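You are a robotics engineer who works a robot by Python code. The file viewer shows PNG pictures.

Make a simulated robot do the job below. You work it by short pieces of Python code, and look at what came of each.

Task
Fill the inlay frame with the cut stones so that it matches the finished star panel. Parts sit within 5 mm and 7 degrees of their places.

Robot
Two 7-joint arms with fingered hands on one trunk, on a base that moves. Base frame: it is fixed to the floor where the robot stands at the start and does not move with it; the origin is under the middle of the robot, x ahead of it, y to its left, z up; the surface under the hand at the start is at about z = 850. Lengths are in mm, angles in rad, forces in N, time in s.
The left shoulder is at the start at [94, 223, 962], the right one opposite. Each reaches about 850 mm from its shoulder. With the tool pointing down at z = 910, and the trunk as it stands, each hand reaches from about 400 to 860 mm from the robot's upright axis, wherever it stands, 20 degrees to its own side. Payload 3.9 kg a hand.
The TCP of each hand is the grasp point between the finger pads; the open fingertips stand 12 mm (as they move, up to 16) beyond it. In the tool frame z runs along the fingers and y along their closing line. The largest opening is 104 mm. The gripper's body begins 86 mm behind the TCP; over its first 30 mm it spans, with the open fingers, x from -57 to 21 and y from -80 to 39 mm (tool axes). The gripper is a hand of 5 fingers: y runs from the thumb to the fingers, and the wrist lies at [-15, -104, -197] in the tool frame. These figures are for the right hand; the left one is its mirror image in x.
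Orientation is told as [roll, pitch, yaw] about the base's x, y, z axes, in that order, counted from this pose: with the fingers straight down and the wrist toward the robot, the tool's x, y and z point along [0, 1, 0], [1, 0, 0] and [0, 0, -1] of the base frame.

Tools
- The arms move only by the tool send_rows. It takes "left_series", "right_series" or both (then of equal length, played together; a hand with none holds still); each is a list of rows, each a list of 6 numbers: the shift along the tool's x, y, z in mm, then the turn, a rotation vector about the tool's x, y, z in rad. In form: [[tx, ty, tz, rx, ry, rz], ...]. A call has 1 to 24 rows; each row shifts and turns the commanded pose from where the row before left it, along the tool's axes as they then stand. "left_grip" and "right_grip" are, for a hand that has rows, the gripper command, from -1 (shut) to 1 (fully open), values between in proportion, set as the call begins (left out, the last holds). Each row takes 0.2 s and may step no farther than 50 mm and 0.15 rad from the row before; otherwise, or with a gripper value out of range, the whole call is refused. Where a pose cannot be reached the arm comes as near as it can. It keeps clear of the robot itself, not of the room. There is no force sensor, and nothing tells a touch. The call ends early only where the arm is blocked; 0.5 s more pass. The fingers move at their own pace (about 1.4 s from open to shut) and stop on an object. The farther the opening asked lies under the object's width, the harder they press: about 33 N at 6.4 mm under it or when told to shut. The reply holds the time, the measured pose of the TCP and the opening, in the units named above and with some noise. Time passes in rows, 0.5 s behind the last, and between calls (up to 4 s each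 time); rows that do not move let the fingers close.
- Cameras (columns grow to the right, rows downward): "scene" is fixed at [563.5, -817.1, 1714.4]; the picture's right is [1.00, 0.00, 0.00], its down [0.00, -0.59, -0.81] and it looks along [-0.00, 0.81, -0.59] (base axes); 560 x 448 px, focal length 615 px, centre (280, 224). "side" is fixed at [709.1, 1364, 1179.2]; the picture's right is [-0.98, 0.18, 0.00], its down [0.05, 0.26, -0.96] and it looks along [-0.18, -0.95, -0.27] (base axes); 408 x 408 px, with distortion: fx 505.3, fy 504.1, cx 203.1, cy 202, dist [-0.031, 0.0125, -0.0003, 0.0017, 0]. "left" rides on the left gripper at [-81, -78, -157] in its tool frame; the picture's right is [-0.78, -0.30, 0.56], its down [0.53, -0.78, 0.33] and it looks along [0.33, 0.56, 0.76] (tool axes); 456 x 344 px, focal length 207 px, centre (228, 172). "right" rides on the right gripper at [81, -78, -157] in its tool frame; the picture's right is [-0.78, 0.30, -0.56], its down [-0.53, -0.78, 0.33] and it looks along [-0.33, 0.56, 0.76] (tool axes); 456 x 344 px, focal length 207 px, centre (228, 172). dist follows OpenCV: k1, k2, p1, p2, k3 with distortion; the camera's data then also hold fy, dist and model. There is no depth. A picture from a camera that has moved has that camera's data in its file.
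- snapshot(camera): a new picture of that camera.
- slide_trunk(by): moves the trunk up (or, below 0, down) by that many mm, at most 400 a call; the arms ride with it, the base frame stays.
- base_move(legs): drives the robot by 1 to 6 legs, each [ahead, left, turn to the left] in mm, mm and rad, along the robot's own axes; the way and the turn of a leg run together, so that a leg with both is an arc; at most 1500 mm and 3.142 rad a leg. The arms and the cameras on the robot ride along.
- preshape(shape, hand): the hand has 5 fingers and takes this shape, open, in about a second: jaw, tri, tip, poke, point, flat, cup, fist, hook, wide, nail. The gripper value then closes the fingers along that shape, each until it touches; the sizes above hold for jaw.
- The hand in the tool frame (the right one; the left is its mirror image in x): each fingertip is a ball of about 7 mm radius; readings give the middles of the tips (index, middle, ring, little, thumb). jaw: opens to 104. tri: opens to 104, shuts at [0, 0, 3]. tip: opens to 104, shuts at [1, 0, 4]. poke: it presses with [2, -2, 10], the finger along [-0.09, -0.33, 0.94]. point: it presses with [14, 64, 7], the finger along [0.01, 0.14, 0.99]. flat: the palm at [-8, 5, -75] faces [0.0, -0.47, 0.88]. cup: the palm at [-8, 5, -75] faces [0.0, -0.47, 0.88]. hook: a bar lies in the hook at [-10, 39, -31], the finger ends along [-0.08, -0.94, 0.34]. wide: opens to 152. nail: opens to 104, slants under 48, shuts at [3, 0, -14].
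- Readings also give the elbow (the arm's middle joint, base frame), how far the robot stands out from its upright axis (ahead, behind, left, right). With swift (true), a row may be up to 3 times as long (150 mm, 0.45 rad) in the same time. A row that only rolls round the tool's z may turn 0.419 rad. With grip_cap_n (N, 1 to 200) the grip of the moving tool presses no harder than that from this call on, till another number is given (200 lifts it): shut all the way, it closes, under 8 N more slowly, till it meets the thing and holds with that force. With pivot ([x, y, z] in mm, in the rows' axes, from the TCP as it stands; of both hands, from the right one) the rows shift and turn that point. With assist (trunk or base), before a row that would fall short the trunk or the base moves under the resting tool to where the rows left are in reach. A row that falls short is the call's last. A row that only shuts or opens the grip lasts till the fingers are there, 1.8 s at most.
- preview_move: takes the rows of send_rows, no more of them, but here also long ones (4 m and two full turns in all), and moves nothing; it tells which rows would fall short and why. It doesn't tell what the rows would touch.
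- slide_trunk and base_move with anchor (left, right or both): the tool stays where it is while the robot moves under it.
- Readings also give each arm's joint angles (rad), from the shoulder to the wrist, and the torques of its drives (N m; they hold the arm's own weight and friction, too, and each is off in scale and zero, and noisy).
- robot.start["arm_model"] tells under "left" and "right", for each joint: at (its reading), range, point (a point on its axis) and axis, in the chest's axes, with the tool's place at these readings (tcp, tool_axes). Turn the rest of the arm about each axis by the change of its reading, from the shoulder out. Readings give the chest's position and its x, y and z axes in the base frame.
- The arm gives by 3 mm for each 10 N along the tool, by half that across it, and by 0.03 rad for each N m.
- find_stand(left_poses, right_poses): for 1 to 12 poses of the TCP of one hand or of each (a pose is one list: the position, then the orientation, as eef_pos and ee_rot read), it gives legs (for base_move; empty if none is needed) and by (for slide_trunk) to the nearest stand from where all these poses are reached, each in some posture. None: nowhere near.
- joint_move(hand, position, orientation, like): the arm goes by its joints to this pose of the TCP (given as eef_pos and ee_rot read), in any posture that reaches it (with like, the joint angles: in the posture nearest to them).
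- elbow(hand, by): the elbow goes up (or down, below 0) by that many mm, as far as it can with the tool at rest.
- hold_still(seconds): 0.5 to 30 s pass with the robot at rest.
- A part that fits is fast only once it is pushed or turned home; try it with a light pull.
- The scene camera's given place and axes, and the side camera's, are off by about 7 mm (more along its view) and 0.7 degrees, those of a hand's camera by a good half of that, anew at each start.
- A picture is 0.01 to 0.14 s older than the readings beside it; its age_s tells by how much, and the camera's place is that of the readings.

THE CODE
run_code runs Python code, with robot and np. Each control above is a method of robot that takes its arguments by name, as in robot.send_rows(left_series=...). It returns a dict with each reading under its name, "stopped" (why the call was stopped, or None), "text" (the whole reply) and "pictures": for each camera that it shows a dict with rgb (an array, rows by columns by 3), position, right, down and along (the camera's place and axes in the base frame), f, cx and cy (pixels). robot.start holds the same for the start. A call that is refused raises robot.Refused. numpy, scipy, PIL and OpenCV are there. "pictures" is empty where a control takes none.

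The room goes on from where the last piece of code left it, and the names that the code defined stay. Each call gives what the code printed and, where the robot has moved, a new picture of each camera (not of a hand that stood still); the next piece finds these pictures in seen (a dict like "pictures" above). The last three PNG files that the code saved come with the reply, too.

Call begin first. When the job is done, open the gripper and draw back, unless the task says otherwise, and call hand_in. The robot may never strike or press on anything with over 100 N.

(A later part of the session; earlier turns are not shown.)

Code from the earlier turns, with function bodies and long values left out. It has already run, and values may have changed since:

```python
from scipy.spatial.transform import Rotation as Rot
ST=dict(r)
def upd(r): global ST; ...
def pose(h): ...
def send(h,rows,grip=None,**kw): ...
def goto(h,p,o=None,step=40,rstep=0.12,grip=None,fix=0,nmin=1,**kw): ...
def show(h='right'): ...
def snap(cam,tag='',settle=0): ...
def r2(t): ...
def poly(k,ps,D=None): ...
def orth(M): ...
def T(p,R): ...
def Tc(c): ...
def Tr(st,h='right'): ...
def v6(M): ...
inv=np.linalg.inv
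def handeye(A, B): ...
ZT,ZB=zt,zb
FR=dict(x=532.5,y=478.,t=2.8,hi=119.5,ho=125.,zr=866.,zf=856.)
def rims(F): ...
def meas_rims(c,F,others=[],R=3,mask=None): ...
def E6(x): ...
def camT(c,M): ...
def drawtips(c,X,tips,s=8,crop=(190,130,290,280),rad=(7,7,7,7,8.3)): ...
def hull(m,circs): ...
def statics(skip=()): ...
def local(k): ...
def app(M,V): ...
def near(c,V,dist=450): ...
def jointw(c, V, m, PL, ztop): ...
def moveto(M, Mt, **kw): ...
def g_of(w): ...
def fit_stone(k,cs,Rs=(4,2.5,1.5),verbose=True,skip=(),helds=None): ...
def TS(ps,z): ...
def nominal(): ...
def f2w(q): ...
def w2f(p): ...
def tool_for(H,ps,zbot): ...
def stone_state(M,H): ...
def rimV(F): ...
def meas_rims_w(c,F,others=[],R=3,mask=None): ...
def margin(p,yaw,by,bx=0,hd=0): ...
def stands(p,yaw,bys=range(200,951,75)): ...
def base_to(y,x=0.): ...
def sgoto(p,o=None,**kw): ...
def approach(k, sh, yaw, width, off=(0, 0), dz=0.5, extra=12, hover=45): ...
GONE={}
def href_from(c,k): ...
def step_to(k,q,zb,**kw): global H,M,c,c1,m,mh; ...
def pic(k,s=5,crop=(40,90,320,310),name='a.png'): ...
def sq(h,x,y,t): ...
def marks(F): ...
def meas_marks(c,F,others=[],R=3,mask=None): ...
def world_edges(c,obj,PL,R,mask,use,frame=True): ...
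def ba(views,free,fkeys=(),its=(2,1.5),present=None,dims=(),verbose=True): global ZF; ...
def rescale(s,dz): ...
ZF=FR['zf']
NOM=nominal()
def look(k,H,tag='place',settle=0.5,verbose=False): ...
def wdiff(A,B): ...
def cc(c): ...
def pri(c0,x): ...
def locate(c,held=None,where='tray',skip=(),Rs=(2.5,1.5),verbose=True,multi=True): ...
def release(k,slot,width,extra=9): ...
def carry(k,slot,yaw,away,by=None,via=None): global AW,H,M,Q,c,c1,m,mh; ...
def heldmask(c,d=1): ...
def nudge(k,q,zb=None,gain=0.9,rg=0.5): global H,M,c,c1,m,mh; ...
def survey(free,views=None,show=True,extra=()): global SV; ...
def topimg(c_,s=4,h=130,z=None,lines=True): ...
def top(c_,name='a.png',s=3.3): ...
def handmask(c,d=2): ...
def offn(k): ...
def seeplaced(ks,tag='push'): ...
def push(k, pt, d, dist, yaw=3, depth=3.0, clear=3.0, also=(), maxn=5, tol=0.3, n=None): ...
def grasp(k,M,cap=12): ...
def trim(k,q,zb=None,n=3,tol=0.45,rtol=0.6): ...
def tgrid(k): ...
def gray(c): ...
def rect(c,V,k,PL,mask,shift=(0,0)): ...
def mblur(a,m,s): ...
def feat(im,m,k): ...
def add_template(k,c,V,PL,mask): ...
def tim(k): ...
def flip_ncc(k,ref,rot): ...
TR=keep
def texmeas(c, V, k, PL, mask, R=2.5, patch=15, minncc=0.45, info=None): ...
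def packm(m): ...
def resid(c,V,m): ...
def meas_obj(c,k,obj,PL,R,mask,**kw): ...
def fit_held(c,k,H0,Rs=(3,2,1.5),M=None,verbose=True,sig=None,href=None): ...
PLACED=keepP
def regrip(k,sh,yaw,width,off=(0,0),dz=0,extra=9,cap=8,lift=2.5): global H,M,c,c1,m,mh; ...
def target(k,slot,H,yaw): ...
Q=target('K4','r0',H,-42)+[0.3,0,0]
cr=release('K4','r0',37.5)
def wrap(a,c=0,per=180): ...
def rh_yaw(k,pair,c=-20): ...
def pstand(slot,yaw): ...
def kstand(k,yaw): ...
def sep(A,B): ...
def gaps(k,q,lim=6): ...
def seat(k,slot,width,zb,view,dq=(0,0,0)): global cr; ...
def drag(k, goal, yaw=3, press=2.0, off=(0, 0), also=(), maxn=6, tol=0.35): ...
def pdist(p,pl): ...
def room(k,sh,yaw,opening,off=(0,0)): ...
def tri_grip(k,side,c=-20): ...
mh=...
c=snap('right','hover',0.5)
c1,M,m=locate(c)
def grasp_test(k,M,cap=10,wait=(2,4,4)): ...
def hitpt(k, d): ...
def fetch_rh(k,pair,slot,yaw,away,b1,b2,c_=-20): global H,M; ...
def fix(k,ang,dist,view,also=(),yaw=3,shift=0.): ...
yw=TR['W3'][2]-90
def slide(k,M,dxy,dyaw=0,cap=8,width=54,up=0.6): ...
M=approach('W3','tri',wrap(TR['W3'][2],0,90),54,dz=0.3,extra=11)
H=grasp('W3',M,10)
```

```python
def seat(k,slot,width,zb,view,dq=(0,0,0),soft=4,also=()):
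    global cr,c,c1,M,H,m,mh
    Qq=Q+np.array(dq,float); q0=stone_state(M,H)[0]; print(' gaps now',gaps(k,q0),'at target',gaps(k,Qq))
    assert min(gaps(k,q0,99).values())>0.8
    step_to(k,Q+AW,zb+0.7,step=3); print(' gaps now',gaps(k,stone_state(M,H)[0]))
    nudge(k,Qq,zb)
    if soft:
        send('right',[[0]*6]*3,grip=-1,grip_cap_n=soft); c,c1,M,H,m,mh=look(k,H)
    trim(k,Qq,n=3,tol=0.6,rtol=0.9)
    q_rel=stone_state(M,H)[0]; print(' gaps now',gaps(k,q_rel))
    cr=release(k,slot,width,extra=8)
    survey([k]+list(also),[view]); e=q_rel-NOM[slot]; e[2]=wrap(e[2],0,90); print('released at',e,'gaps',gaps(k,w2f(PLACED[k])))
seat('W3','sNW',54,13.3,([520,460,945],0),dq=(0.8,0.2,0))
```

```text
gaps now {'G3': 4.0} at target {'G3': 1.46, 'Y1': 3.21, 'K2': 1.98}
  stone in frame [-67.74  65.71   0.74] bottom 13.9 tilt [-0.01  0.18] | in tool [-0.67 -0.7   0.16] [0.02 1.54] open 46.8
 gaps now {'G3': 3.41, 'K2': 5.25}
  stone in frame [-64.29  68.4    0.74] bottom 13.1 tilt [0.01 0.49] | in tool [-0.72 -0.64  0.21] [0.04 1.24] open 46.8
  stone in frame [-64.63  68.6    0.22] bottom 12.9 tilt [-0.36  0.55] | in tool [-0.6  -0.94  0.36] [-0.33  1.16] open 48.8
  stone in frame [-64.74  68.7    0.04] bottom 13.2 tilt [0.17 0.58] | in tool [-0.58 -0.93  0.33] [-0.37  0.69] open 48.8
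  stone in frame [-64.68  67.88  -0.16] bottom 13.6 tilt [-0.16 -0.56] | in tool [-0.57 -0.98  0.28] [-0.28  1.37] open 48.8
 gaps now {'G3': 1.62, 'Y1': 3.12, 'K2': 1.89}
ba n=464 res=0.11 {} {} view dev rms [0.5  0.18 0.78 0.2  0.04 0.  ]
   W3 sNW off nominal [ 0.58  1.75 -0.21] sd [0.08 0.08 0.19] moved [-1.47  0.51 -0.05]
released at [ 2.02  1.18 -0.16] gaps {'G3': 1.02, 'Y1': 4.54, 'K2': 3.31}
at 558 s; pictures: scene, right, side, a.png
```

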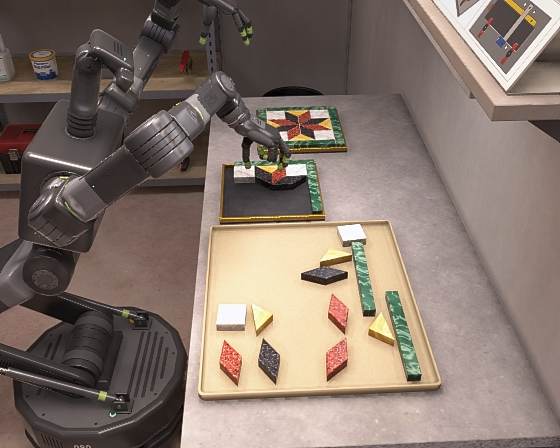

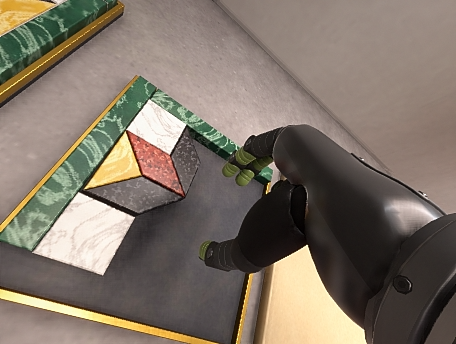

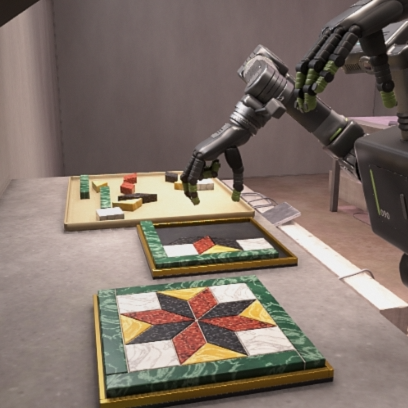

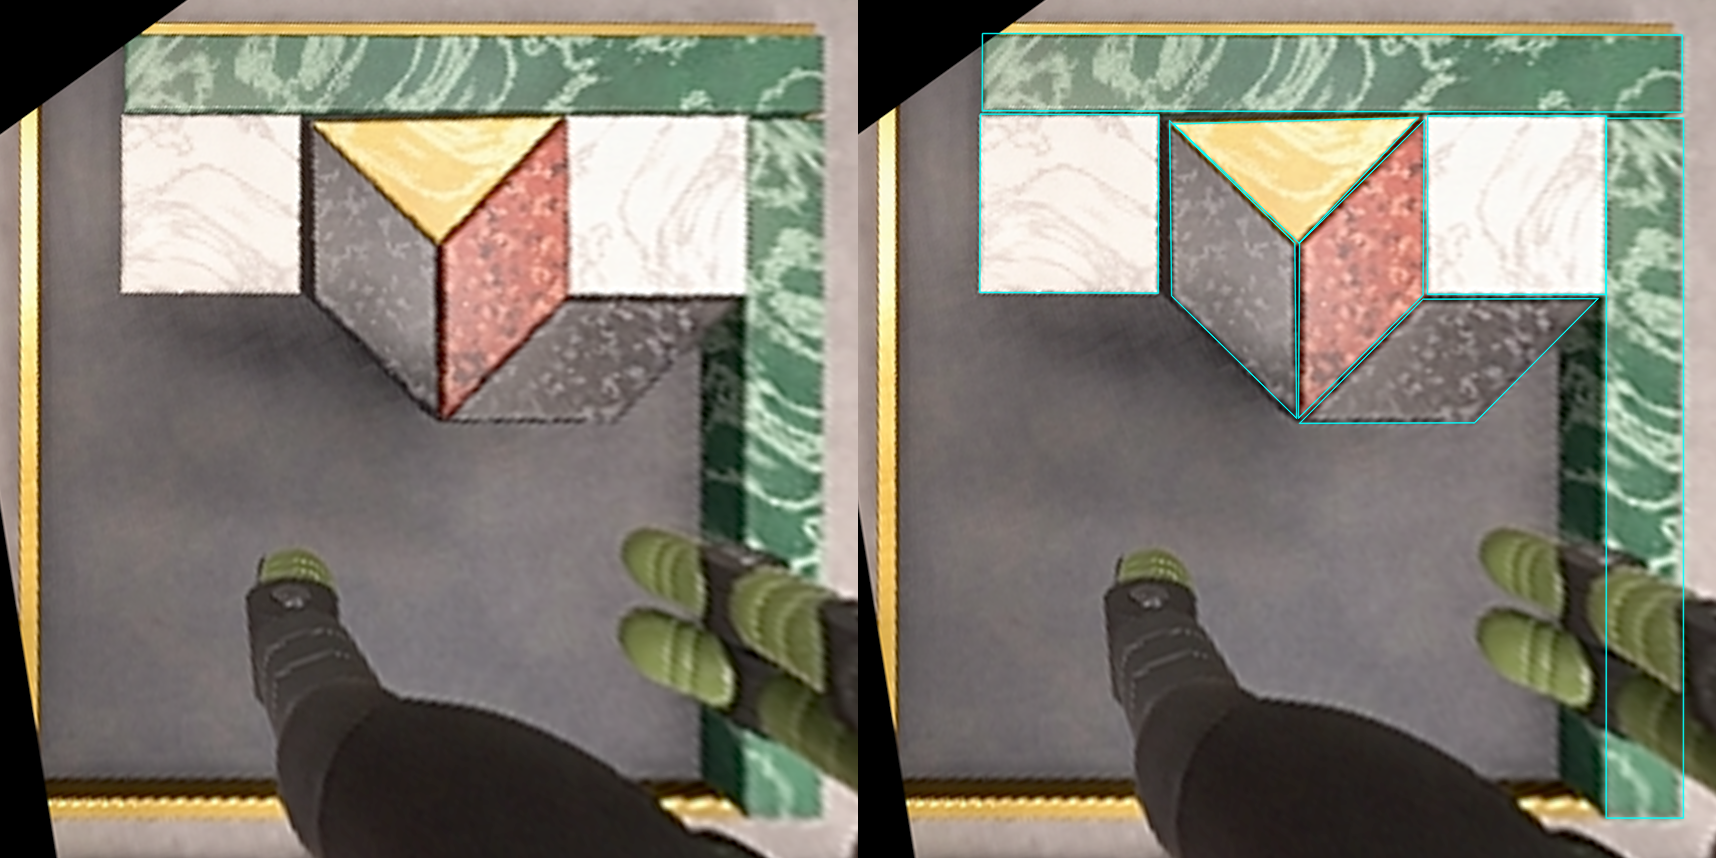

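```python
yw=TR['Y3'][2]-180; print(room('Y3','tri',yw,46,(6.2,0)),kstand('Y3',yw),pstand('tE',3))
sgoto([600,350,960],-30)
M=approach('Y3','tri',yw,37,off=(6.2,0),dz=-0.2,extra=9)
H=grasp_test('Y3',M,7,wait=(1,3,4,4))
```

```text
{'thumb': ('W4', 29.0, 'self', 4.3, [661.0, 238.0]), 'nail': ('W4', 31.9, 'self', 12.5, [659.0, 244.0]), 'index': ('G2', 20.5, 'self', 4.2, [689.0, 183.0]), 'middle': ('K1', 12.7, 'self', 4.2, [671.0, 177.0])} {0: -0.42, 75: -0.26, 150: -0.12, 225: 0.08, 300: 0.26, 375: 0.31, 450: 0.35, 525: 0.35, 600: 0.41, 675: 0.48} {375: 0.38, 450: 0.61, 525: 0.69, 600: 0.7, 675: 0.73, 750: 0.63, 825: 0.41}
 located n=168 res=0.16 dev [ 0.95  1.39 -0.61] [-0.06 -0.62 -0.52] tool [671.53 209.3  917.9 ] [  0.07   0.07 -71.62]
 located n=182 res=0.17 dev [ 0.82  1.04 -0.65] [-0.21 -0.33 -0.25] tool [670.86 208.93 891.38] [  0.06   0.08 -72.08]
 fit Y3 [672.8 202.5 108.7] moved [-0.04 -0.05  0.44] n 52 res 0.13 sd [0.1  0.07 0.28]
  error in tool axes [-0.47 -0.67  0.71 -1.3  -1.07 -4.57]
  error in tool axes [-0.13  0.28 -0.18 -1.08 -2.42  4.44]
 held n=31 tex=12 res=0.19 change since closing [-0.05 -0.54 -0.    0.02  0.01  4.67] top centre [ 0.08  5.38 -0.01] tilt [0.06 0.14]
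33.0 [[8.2, 22.8, 3.8], [-8.7, 23.0, 4.8], [-24.1, -6.4, -63.4], [-34.7, -7.0, -68.3], [-0.1, -26.0, 3.3]]
 held n=31 tex=12 res=0.15 change since closing [  0.04  -0.16  -0.2    1.8  -11.4   -5.15] top centre [ 0.19  5.23 -0.2 ] tilt [ 0.17 -0.51]
   33.0 [[8.2, 22.8, 3.8], [-8.7, 23.0, 4.8], [-0.1, -26.0, 3.3]]
 held n=31 tex=12 res=0.14 change since closing [  0.05  -0.15  -0.19   1.87 -10.32  -5.45] top centre [ 0.19  5.24 -0.19] tilt [ 0.17 -0.45]
   33.0 [[8.2, 22.8, 3.8], [-8.7, 23.0, 4.8], [-0.1, -26.0, 3.3]]
 held n=31 tex=12 res=0.17 change since closing [ 0.22 -0.12 -0.15  4.52 -1.58 -7.84] top centre [ 0.35  5.27 -0.14] tilt [0.32 0.05]
   32.9 [[8.8, 23.0, 4.0], [-8.7, 23.0, 4.8], [-0.1, -26.0, 3.3]]
 held n=32 tex=12 res=0.18 change since closing [ 0.36 -0.21 -0.09  2.77  1.96 -1.97] top centre [ 0.45  5.19 -0.09] tilt [0.22 0.25]
   32.6 [[8.8, 23.0, 4.0], [-8.7, 23.0, 4.8], [-0.1, -26.0, 3.3]]
at 582 s; pictures: scene, right, side, a.png, b.png
```

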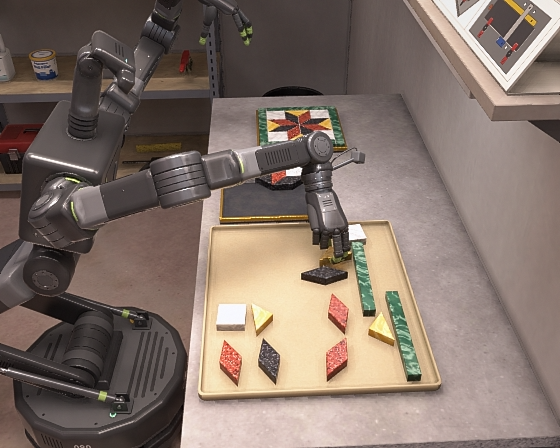

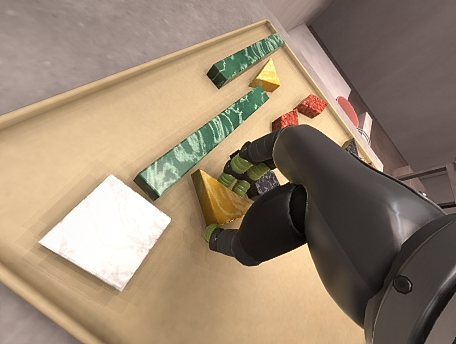

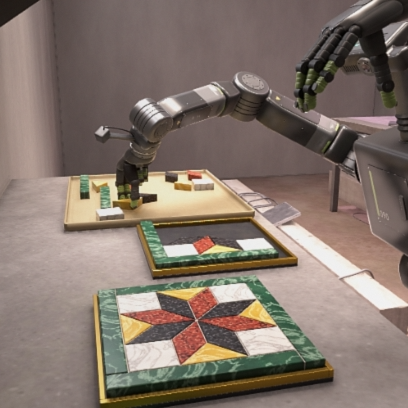

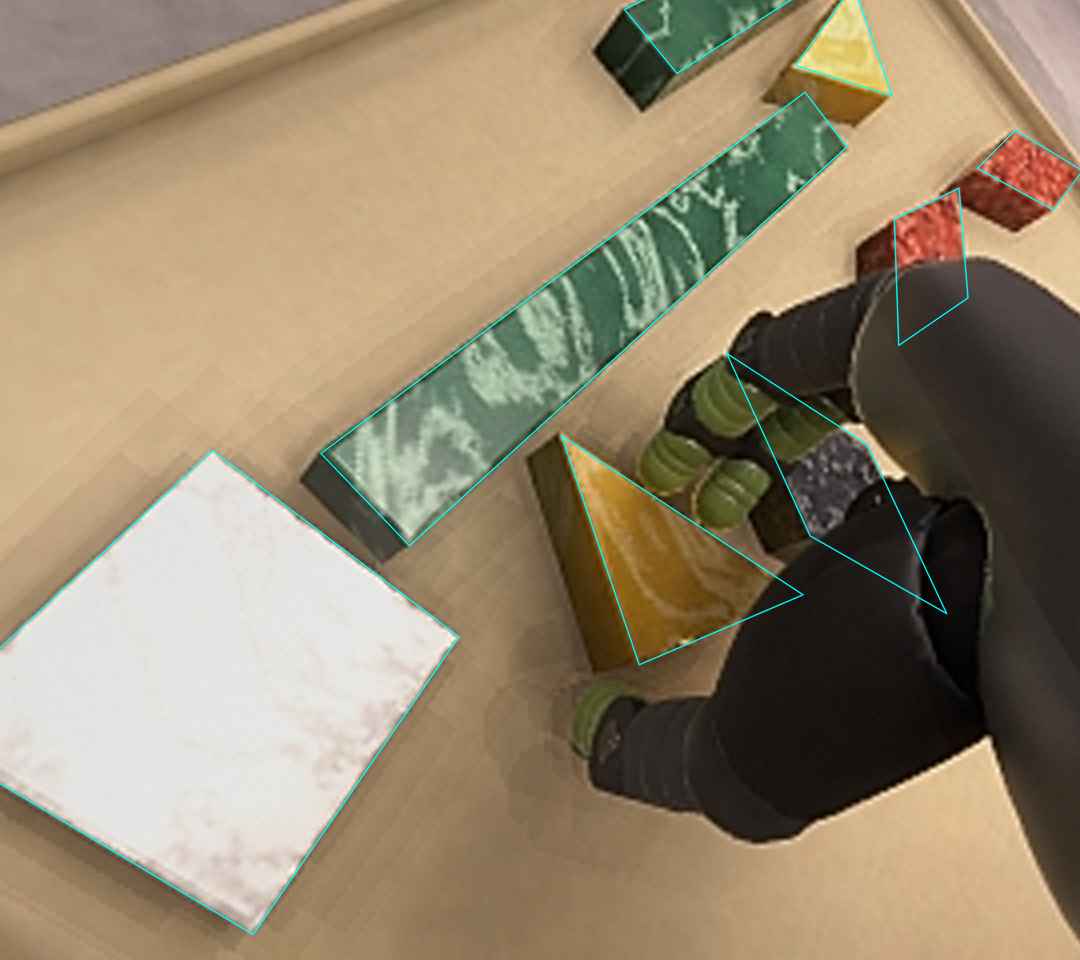

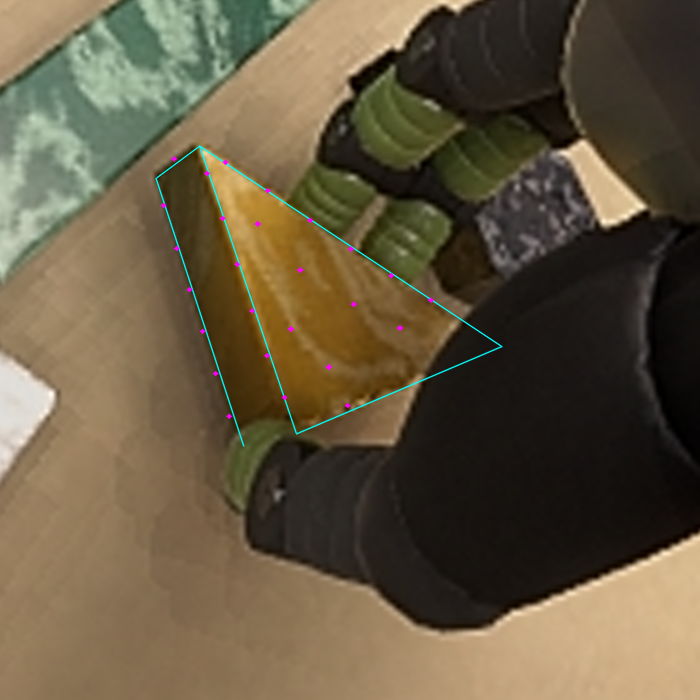

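```python
def carry(k,slot,yaw,away,by=None,via=None):
    global c,c1,M,H,m,mh,Q,AW
    Q=target(k,slot,H,yaw); AW=np.r_[np.array(away,float),0]
    pp,RR=pose('right'); goto('right',[pp[0],pp[1],915],step=10)
    if via is not None: sgoto(via[0],via[1],step=25,rstep=0.1)
    if by is not None: base_to(by)
    Mt=tool_for(H,f2w(Q+AW),ZF+40); sgoto(Mt[:3,3],Mt[:3,:3],step=22,rstep=0.1)
    Mt=tool_for(H,f2w(Q+AW),ZF+30); sgoto(Mt[:3,3],Mt[:3,:3],step=8)
    c,c1,M,H,m,mh=look(k,H,verbose=True)
    step_to(k,Q+AW,23); pic(k,5,(110,90,330,300),'b.png')
send('right',[[0,0,-4,0,0,0]]*5); GONE['Y3']=TR.pop('Y3')
carry('Y3','tE',3,[-1.5,-4])
assert ST['right_opening']>28
seat('Y3','tE',37,13.6,([590,400,945],0),dq=(1.0,0,0),soft=0)
```

```text
target [  82.36    1.1  -180.  ] tool yaw 2.7
 held n=32 tex=12 res=0.06 change since closing [ 0.3  -0.08  0.07  0.93  0.28 -0.41] top centre [0.38 5.3  0.06] tilt [0.12 0.16]
 located n=263 res=0.10 dev [ 0.54  0.2  -0.24] [-0.36  0.18  0.34] tool [607.56 477.72 902.58] [-0.44 -0.41  2.54]
  stone in frame [  81.45   -2.93 -180.23] bottom 27.8 tilt [-0.31  0.27] | in tool [0.38 5.3  0.06] [0.12 0.16] open 32.6
  stone in frame [  81.13   -2.62 -179.9 ] bottom 23.0 tilt [0.09 0.08] | in tool [0.35 5.31 0.07] [0.13 0.15] open 32.6
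 gaps now {'G1': 3.05, 'K4': 3.11} at target {'G1': 0.89, 'W2': 2.78, 'K4': 2.04}
  stone in frame [  80.33   -3.71 -180.03] bottom 14.2 tilt [-0.04  0.37] | in tool [0.37 5.33 0.08] [ 0.07 -0.1 ] open 32.6
 gaps now {'G1': 3.92, 'K4': 3.29}
  stone in frame [  83.      0.45 -180.22] bottom 13.9 tilt [ 0.04 -0.02] | in tool [0.43 5.33 0.05] [ 0.02 -0.2 ] open 32.6
  stone in frame [  83.06    1.3  -180.23] bottom 14.4 tilt [-0.09 -0.06] | in tool [0.39 5.32 0.05] [-0.04 -0.17] open 32.6
 gaps now {'G1': 1.06, 'W2': 2.63, 'K4': 1.62}
ba n=452 res=0.10 {} {} view dev rms [0.27 0.34 0.31 0.68 0.68 0.38]
   Y3 tE off nominal [ 1.01  0.13 -0.8 ] sd [0.09 0.11 0.37] moved [-0.84 -1.21 -0.58]
released at [ 1.9   1.3  -0.23] gaps {'G1': 1.58, 'W2': 3.93, 'K4': 1.64}
at 600 s; pictures: scene, right, side, b.png, a.png
```

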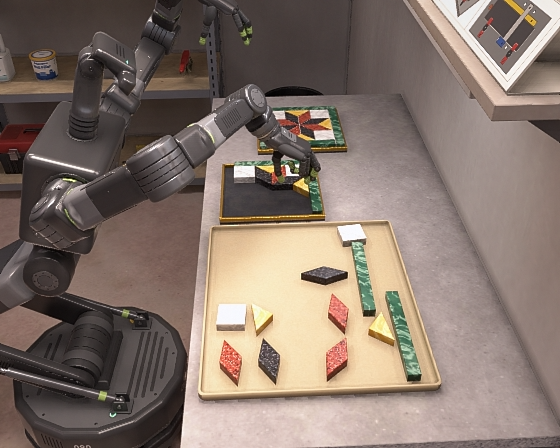

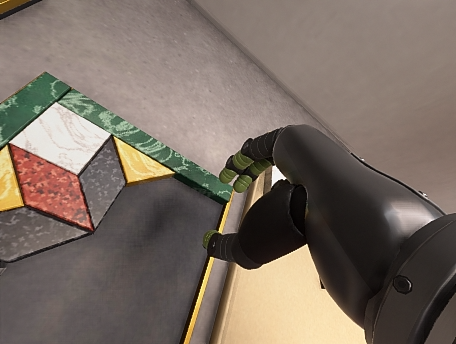

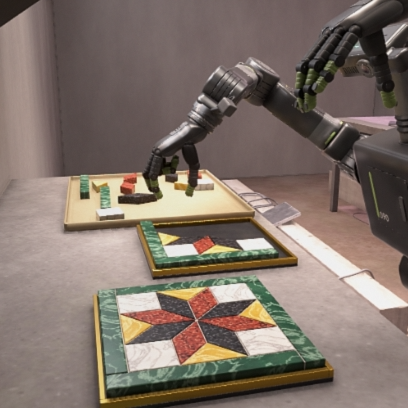

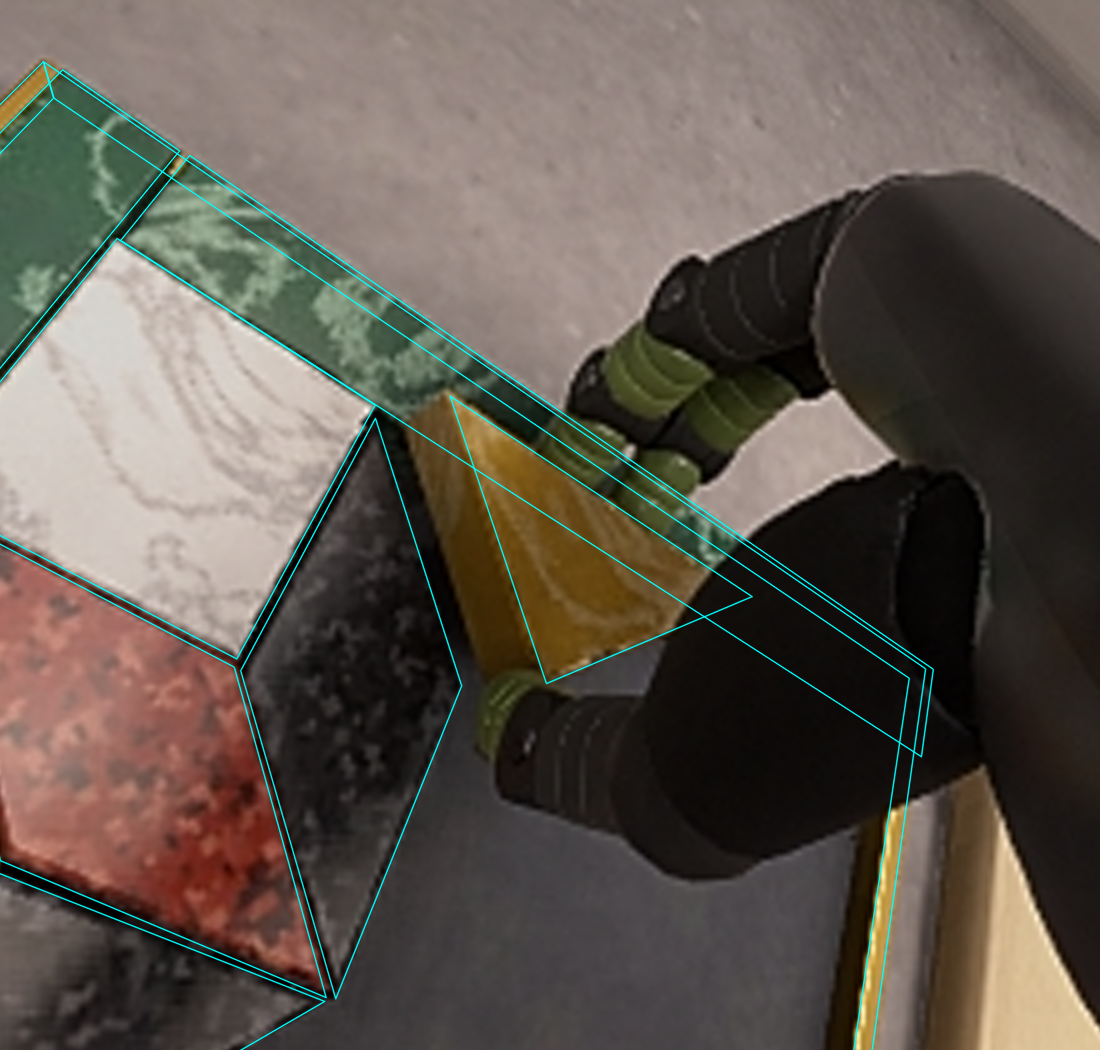

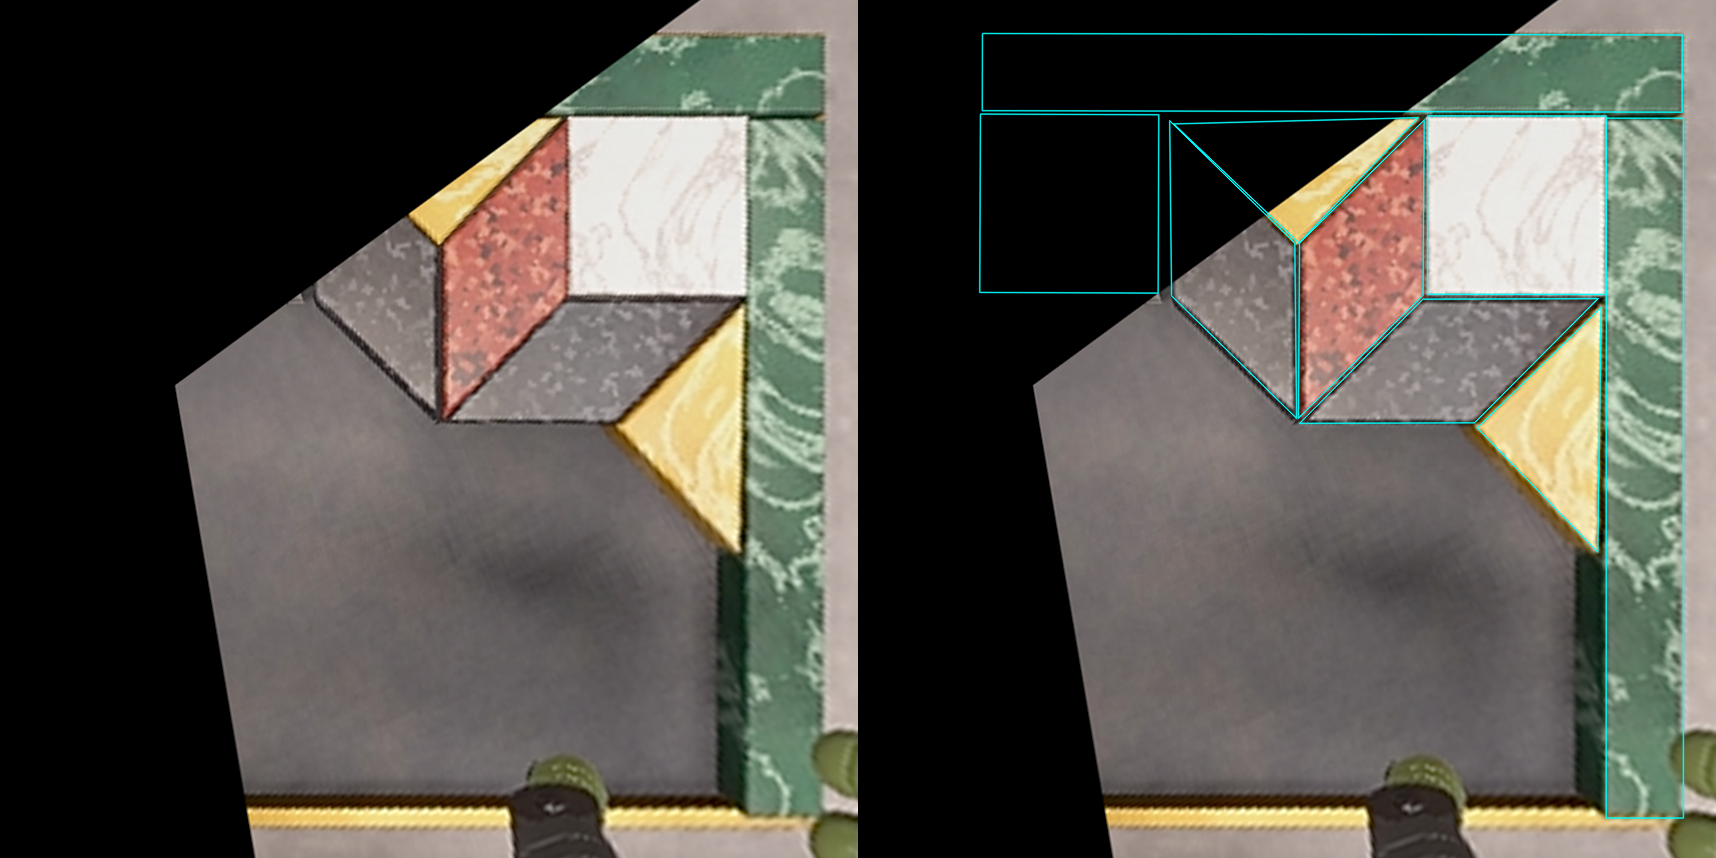

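```python
print(pstand('r7',48),pstand('r3',48),pstand('r3',-87))
fetch_rh('R2','A','r7',48,[-1.3,-2.5],380,380); show()
assert ST['right_opening']>28
seat('R2','r7',37.5,13.0,([590,390,945],0),dq=(0.2,0.3,0),soft=3,also=('Y3',))
```

```text
{375: 0.32, 450: 0.24, 525: 0.12, 600: -0.11, 675: -0.22, 750: -0.29, 825: -0.4} {375: 0.6, 450: 0.6, 525: 0.48, 600: 0.29, 675: 0.07, 750: -0.26, 825: -0.25} {375: -0.06, 450: 0.12, 525: 0.24, 600: 0.23, 675: 0.24, 750: 0.22, 825: 0.14}
 base [-0.8, 381.2, -0.005]
 located n=194 res=0.11 dev [ 0.42  0.62 -0.33] [ 0.22 -0.32 -0.47] tool [672.84  33.25 919.18] [ -0.35  -0.09 -11.59]
 located n=197 res=0.12 dev [ 0.34  0.52 -0.51] [ 0.02 -0.21 -0.35] tool [670.83  32.82 890.88] [  0.22   0.13 -11.03]
 fit R2 [670.25  33.12 101.13] moved [0.02 0.22 0.04] n 66 res 0.08 sd [0.07 0.08 0.18]
  error in tool axes [-0.48 -0.02  0.11  3.36  2.18  2.05]
 held n=32 tex=16 res=0.09 change since closing [-0.24 -0.07  0.    0.03  0.    3.77] top centre [ 0.24 -0.05  0.1 ] tilt [-0.19 -0.13]
33.8 [[0.8, 22.8, 3.6], [-8.8, -2.7, -58.5], [-24.5, -5.3, -65.0], [-36.9, -4.4, -70.2], [0.8, -24.1, 2.9]]
 held n=32 tex=16 res=0.07 change since closing [ 0.01 -0.04  0.08 -1.84  0.73  2.42] top centre [ 0.25 -0.09  0.17] tilt [-0.3  -0.08]
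 target [ 48.37 -18.44 157.5 ] tool yaw 48.0
 held n=32 tex=16 res=0.04 change since closing [ -0.33   0.13  -0.08   0.35  -0.18 -13.92] top centre [-0.09  0.07  0.02] tilt [-0.17 -0.13]
 located n=268 res=0.14 dev [ 0.46  0.31 -0.88] [ 0.18 -0.34  0.89] tool [580.78 459.73 905.48] [-0.12  0.45 48.19]
  stone in frame [ 48.63 -19.98 158.6 ] bottom 30.7 tilt [-0.    0.38] | in tool [-0.09  0.07  0.02] [-0.17 -0.13] open 34.6
  stone in frame [ 46.98 -21.22 157.54] bottom 22.5 tilt [ 0.18 -0.1 ] | in tool [-0.09  0.06  0.01] [-0.19 -0.12] open 34.6
{'G1': 4.31, 'K4': 4.34, 'R1': 5.92, 'K2': 5.89, 'Y3': 3.24}
right [578.8, 458.9, 898.1] [ 0.34  0.23 47.1 ] open 34.6 q [2.269, 0.243, -1.703, 1.468, -1.442, 0.984, -2.69] t 622.6
 gaps now {'G1': 4.31, 'K4': 4.34, 'R1': 5.92, 'K2': 5.89, 'Y3': 3.24} at target {'G1': 2.74, 'K4': 1.23, 'R1': 2.81, 'K2': 2.78, 'Y3': -0.03}
  stone in frame [ 47.02 -20.55 156.49] bottom 12.6 tilt [ 0.18 -0.37] | in tool [ 0.39 -0.02  0.18] [-0.37  0.06] open 34.1
 gaps now {'G1': 4.63, 'K4': 2.87, 'R1': 4.45, 'K2': 4.4, 'Y3': 3.37}
  stone in frame [ 47.76 -18.43 157.17] bottom 13.3 tilt [-0.16 -0.15] | in tool [0.11 0.08 0.06] [-0.2   0.05] open 34.8
  stone in frame [ 47.58 -18.61 157.61] bottom 13.1 tilt [ 0.57 -0.42] | in tool [ 0.21 -0.14  0.29] [0.09 0.76] open 34.1
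  stone in frame [ 48.78 -17.87 157.41] bottom 13.5 tilt [0.43 0.06] | in tool [ 0.21 -0.1   0.34] [0.27 1.02] open 33.3
 gaps now {'G1': 2.56, 'K4': 0.89, 'R1': 2.48, 'K2': 2.44, 'Y3': -0.29}
ba n=499 res=0.10 {} {} view dev rms [0.42 0.51 0.25 0.83 0.18 0.4 ]
   R2 r7 off nominal [ 0.7   1.61 -0.39] sd [0.09 0.08 0.22] moved [-0.9 -0.1 -0.3]
   Y3 tE off nominal [ 1.03  0.26 -0.52] sd [0.1  0.11 0.4 ] moved [0.02 0.13 0.28]
released at [ 1.61  1.67 -0.09] gaps {'G1': 3.56, 'K4': 0.72, 'R1': 2.3, 'K2': 2.27, 'Y3': 0.91}
at 634 s; pictures: scene, right, left, side, b.png, a.png
```

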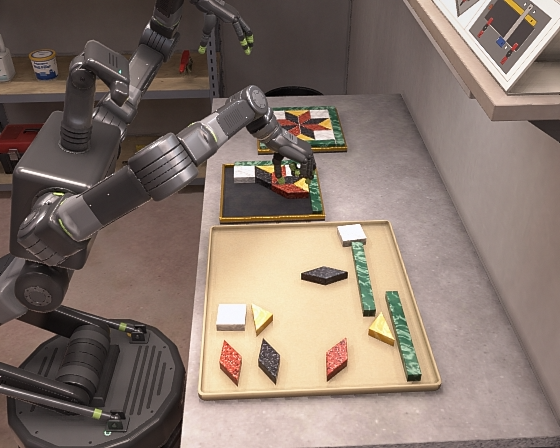

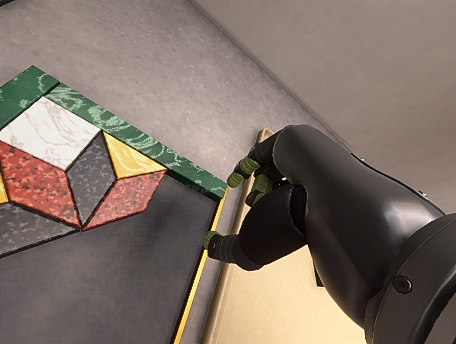

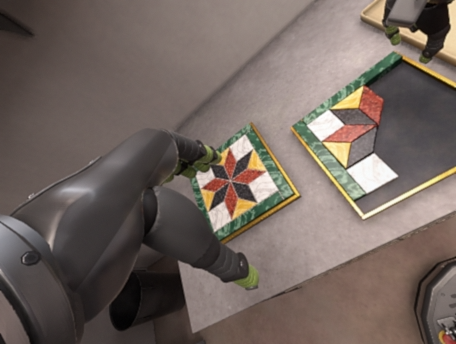

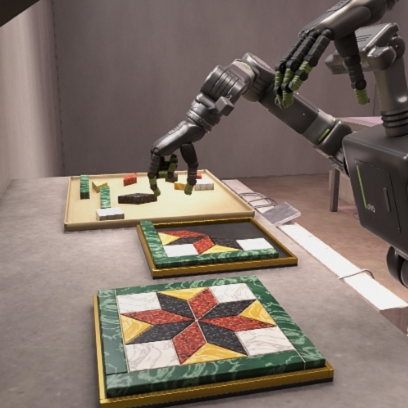

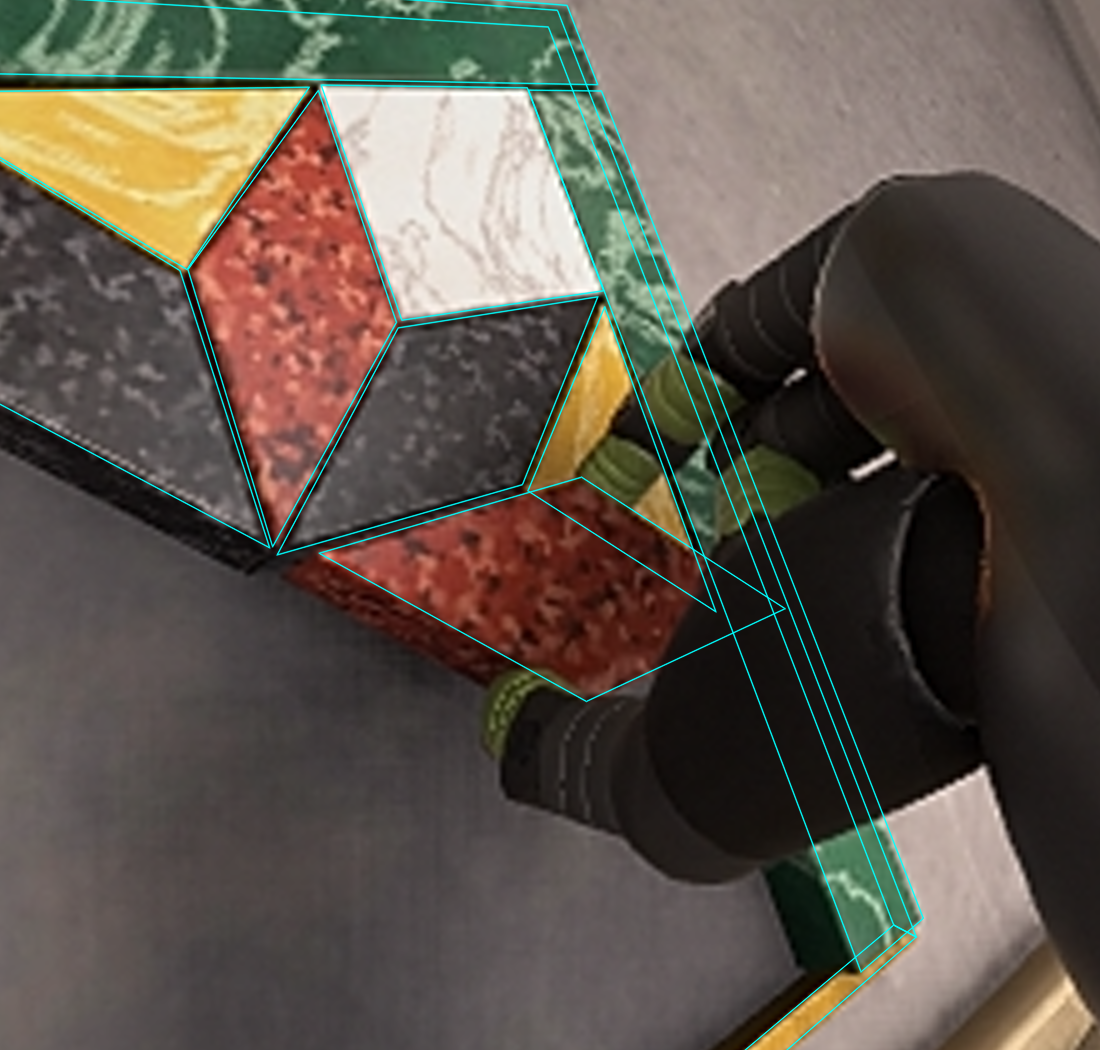

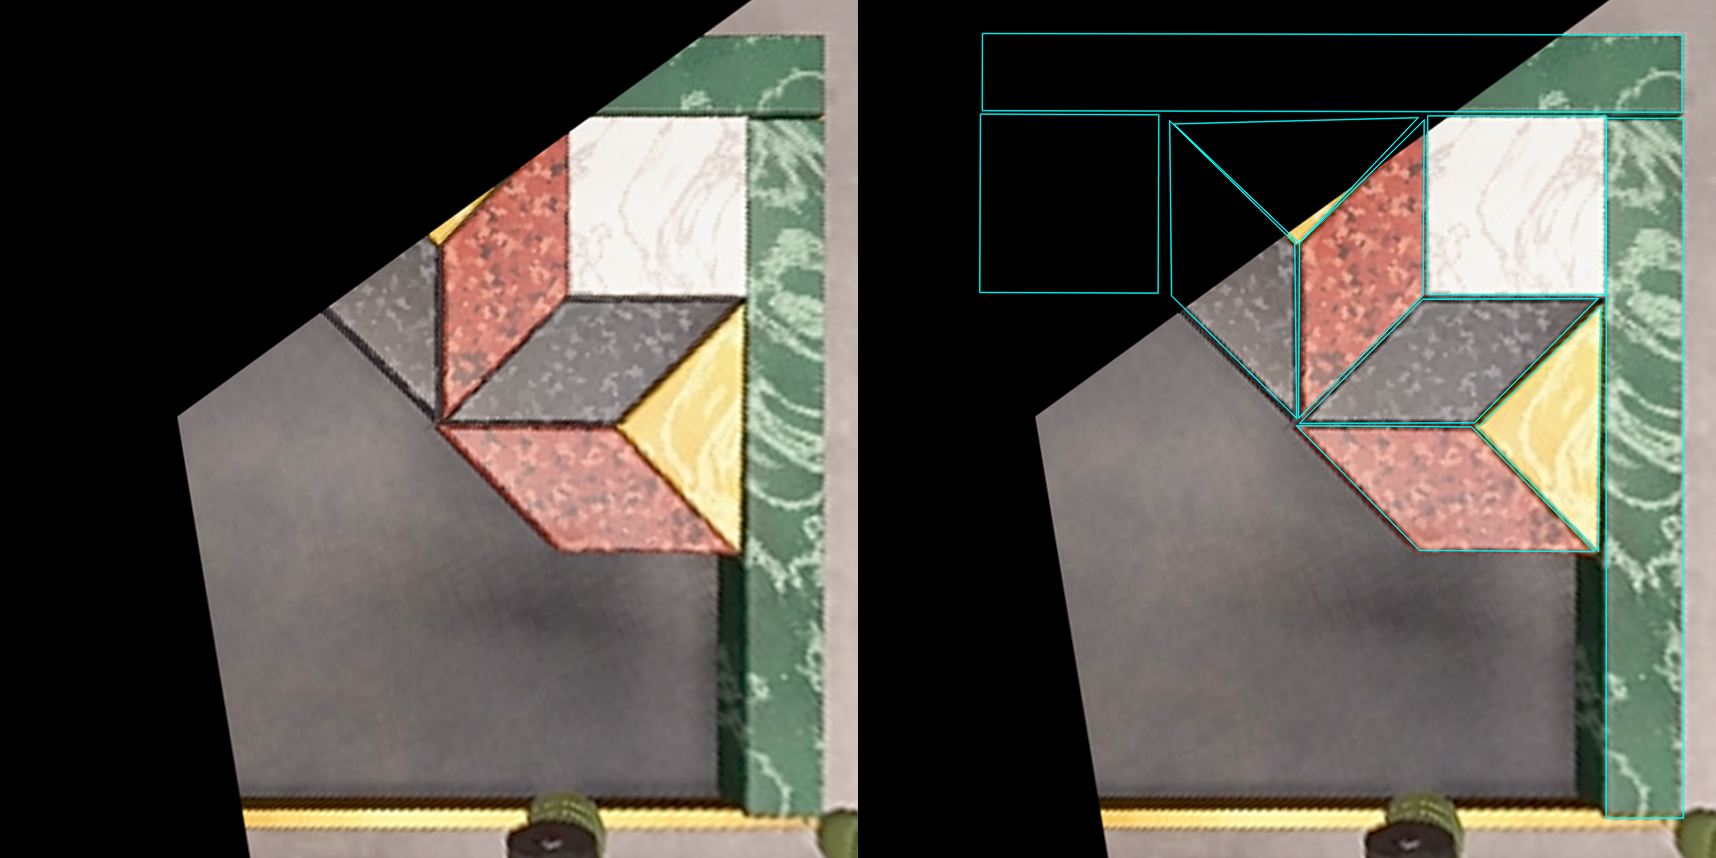

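```python
print(room('W4','tri',TR['W4'][2],65),kstand('W4',10),pstand('sSE',3))
M=approach('W4','tri',wrap(TR['W4'][2],0,90),54,dz=0.3,extra=11)
H=grasp('W4',M,10)
assert ST['right_opening']>44
carry('W4','sSE',3,[-2.0,-2.5])
assert ST['right_opening']>44
seat('W4','sSE',54,13.3,([590,380,945],0),dq=(0.9,0.2,0),soft=4)
```

```text
{'thumb': ('G2', 38.7, 'self', 5.3, [678.0, 274.0]), 'nail': ('G2', 45.2, 'self', 13.5, [673.0, 273.0]), 'index': ('G2', 47.0, 'self', 5.2, [756.0, 297.0]), 'middle': ('G2', 31.6, 'self', 5.2, [759.0, 279.0])} {0: -0.38, 75: -0.17, 150: -0.05, 225: 0.38, 300: 0.6, 375: 0.57, 450: 0.44, 525: 0.28, 600: 0.08, 675: -0.15} {375: 0.6, 450: 0.68, 525: 0.68, 600: 0.71, 675: 0.67, 750: 0.46, 825: 0.21}
 located n=93 res=0.16 dev [ 1.25  1.81 -0.41] [ 0.53 -0.31 -0.28] tool [721.88 283.37 920.96] [-0.02 -0.15  9.87]
 located n=77 res=0.18 dev [ 0.45  1.82 -1.02] [ 0.39 -0.58  0.01] tool [718.14 281.58 890.33] [-0.02 -0.11  9.87]
 fit W4 [718.78 281.33  10.14] moved [0.11 0.03 0.25] n 69 res 0.10 sd [0.06 0.05 0.18]
  error in tool axes [-1.01 -0.55  0.02 -0.56 -2.56 -2.94]
  error in tool axes [ 0.93 -0.17  0.05 -2.2  -3.6  -2.79]
  error in tool axes [-0.36  0.62 -0.11  7.33  7.39  6.17]
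 held n=48 tex=26 res=0.10 change since closing [-0.03 -0.1   0.    0.07  0.08  4.73] top centre [ 0.33 -0.72  0.42] tilt [-0.42 -0.42]
47.9 [[8.0, 30.6, 3.9], [-9.5, 31.3, 3.5], [-25.0, -4.9, -64.7], [-36.7, -4.9, -70.8], [0.9, -33.2, 3.2]]
 held n=47 tex=26 res=0.11 change since closing [ 0.06 -0.19  0.19  5.1  19.67 -0.17] top centre [ 0.32 -0.9   0.61] tilt [-0.12  0.71]
 target [ 67.9 -65.6   0. ] tool yaw 2.7
 held n=48 tex=26 res=0.07 change since closing [ 0.12 -0.18  0.21  1.39 22.86 -1.2 ] top centre [ 0.37 -0.89  0.63] tilt [-0.34  0.89]
 located n=175 res=0.11 dev [-0.12 -0.55 -0.43] [-0.17  0.03  0.43] tool [600.98 411.25 903.36] [-0.48 -0.13  2.43]
  stone in frame [ 65.45 -69.    -0.21] bottom 28.0 tilt [-0.44 -0.43] | in tool [ 0.37 -0.89  0.63] [-0.34  0.89] open 47.9
  stone in frame [ 65.94 -68.91   0.22] bottom 23.3 tilt [-0.21 -0.02] | in tool [ 0.38 -0.9   0.61] [-0.37  0.95] open 47.9
 gaps now {'G1': 3.51, 'Y3': 4.88, 'R2': 4.78} at target {'G1': 0.74, 'Y3': 1.49, 'R2': 1.38}
  stone in frame [ 65.62 -68.05  -0.23] bottom 13.7 tilt [-0.2   0.06] | in tool [ 0.38 -0.88  0.62] [-0.38  0.9 ] open 47.9
 gaps now {'G1': 3.84, 'Y3': 4.25, 'R2': 4.14}
  stone in frame [ 67.87 -65.52  -0.11] bottom 14.4 tilt [-0.59  1.08] | in tool [ 0.31 -1.14  0.51] [-0.76 -0.11] open 48.4
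  stone in frame [ 67.74 -65.24  -0.21] bottom 14.2 tilt [-0.7   1.22] | in tool [ 0.74 -1.36  0.85] [-0.85 -0.26] open 49.2
  stone in frame [ 68.86 -65.97   0.17] bottom 14.2 tilt [0.23 0.51] | in tool [ 0.77 -1.4   0.82] [-0.87 -0.24] open 49.2
 gaps now {'G1': 0.61, 'Y3': 1.98, 'R2': 1.87}
ba n=481 res=0.10 {} {} view dev rms [0.21 0.09 0.05 0.49 0.17 0.52]
   W4 sSE off nominal [-1.29 -0.17  0.46] sd [0.08 0.07 0.21] moved [-3.39 -1.07  0.29]
released at [2.16 0.74 0.17] gaps {'G1': 3.91, 'Y3': 3.32, 'R2': 2.63}
at 664 s; pictures: scene, right, side, b.png, a.png
```

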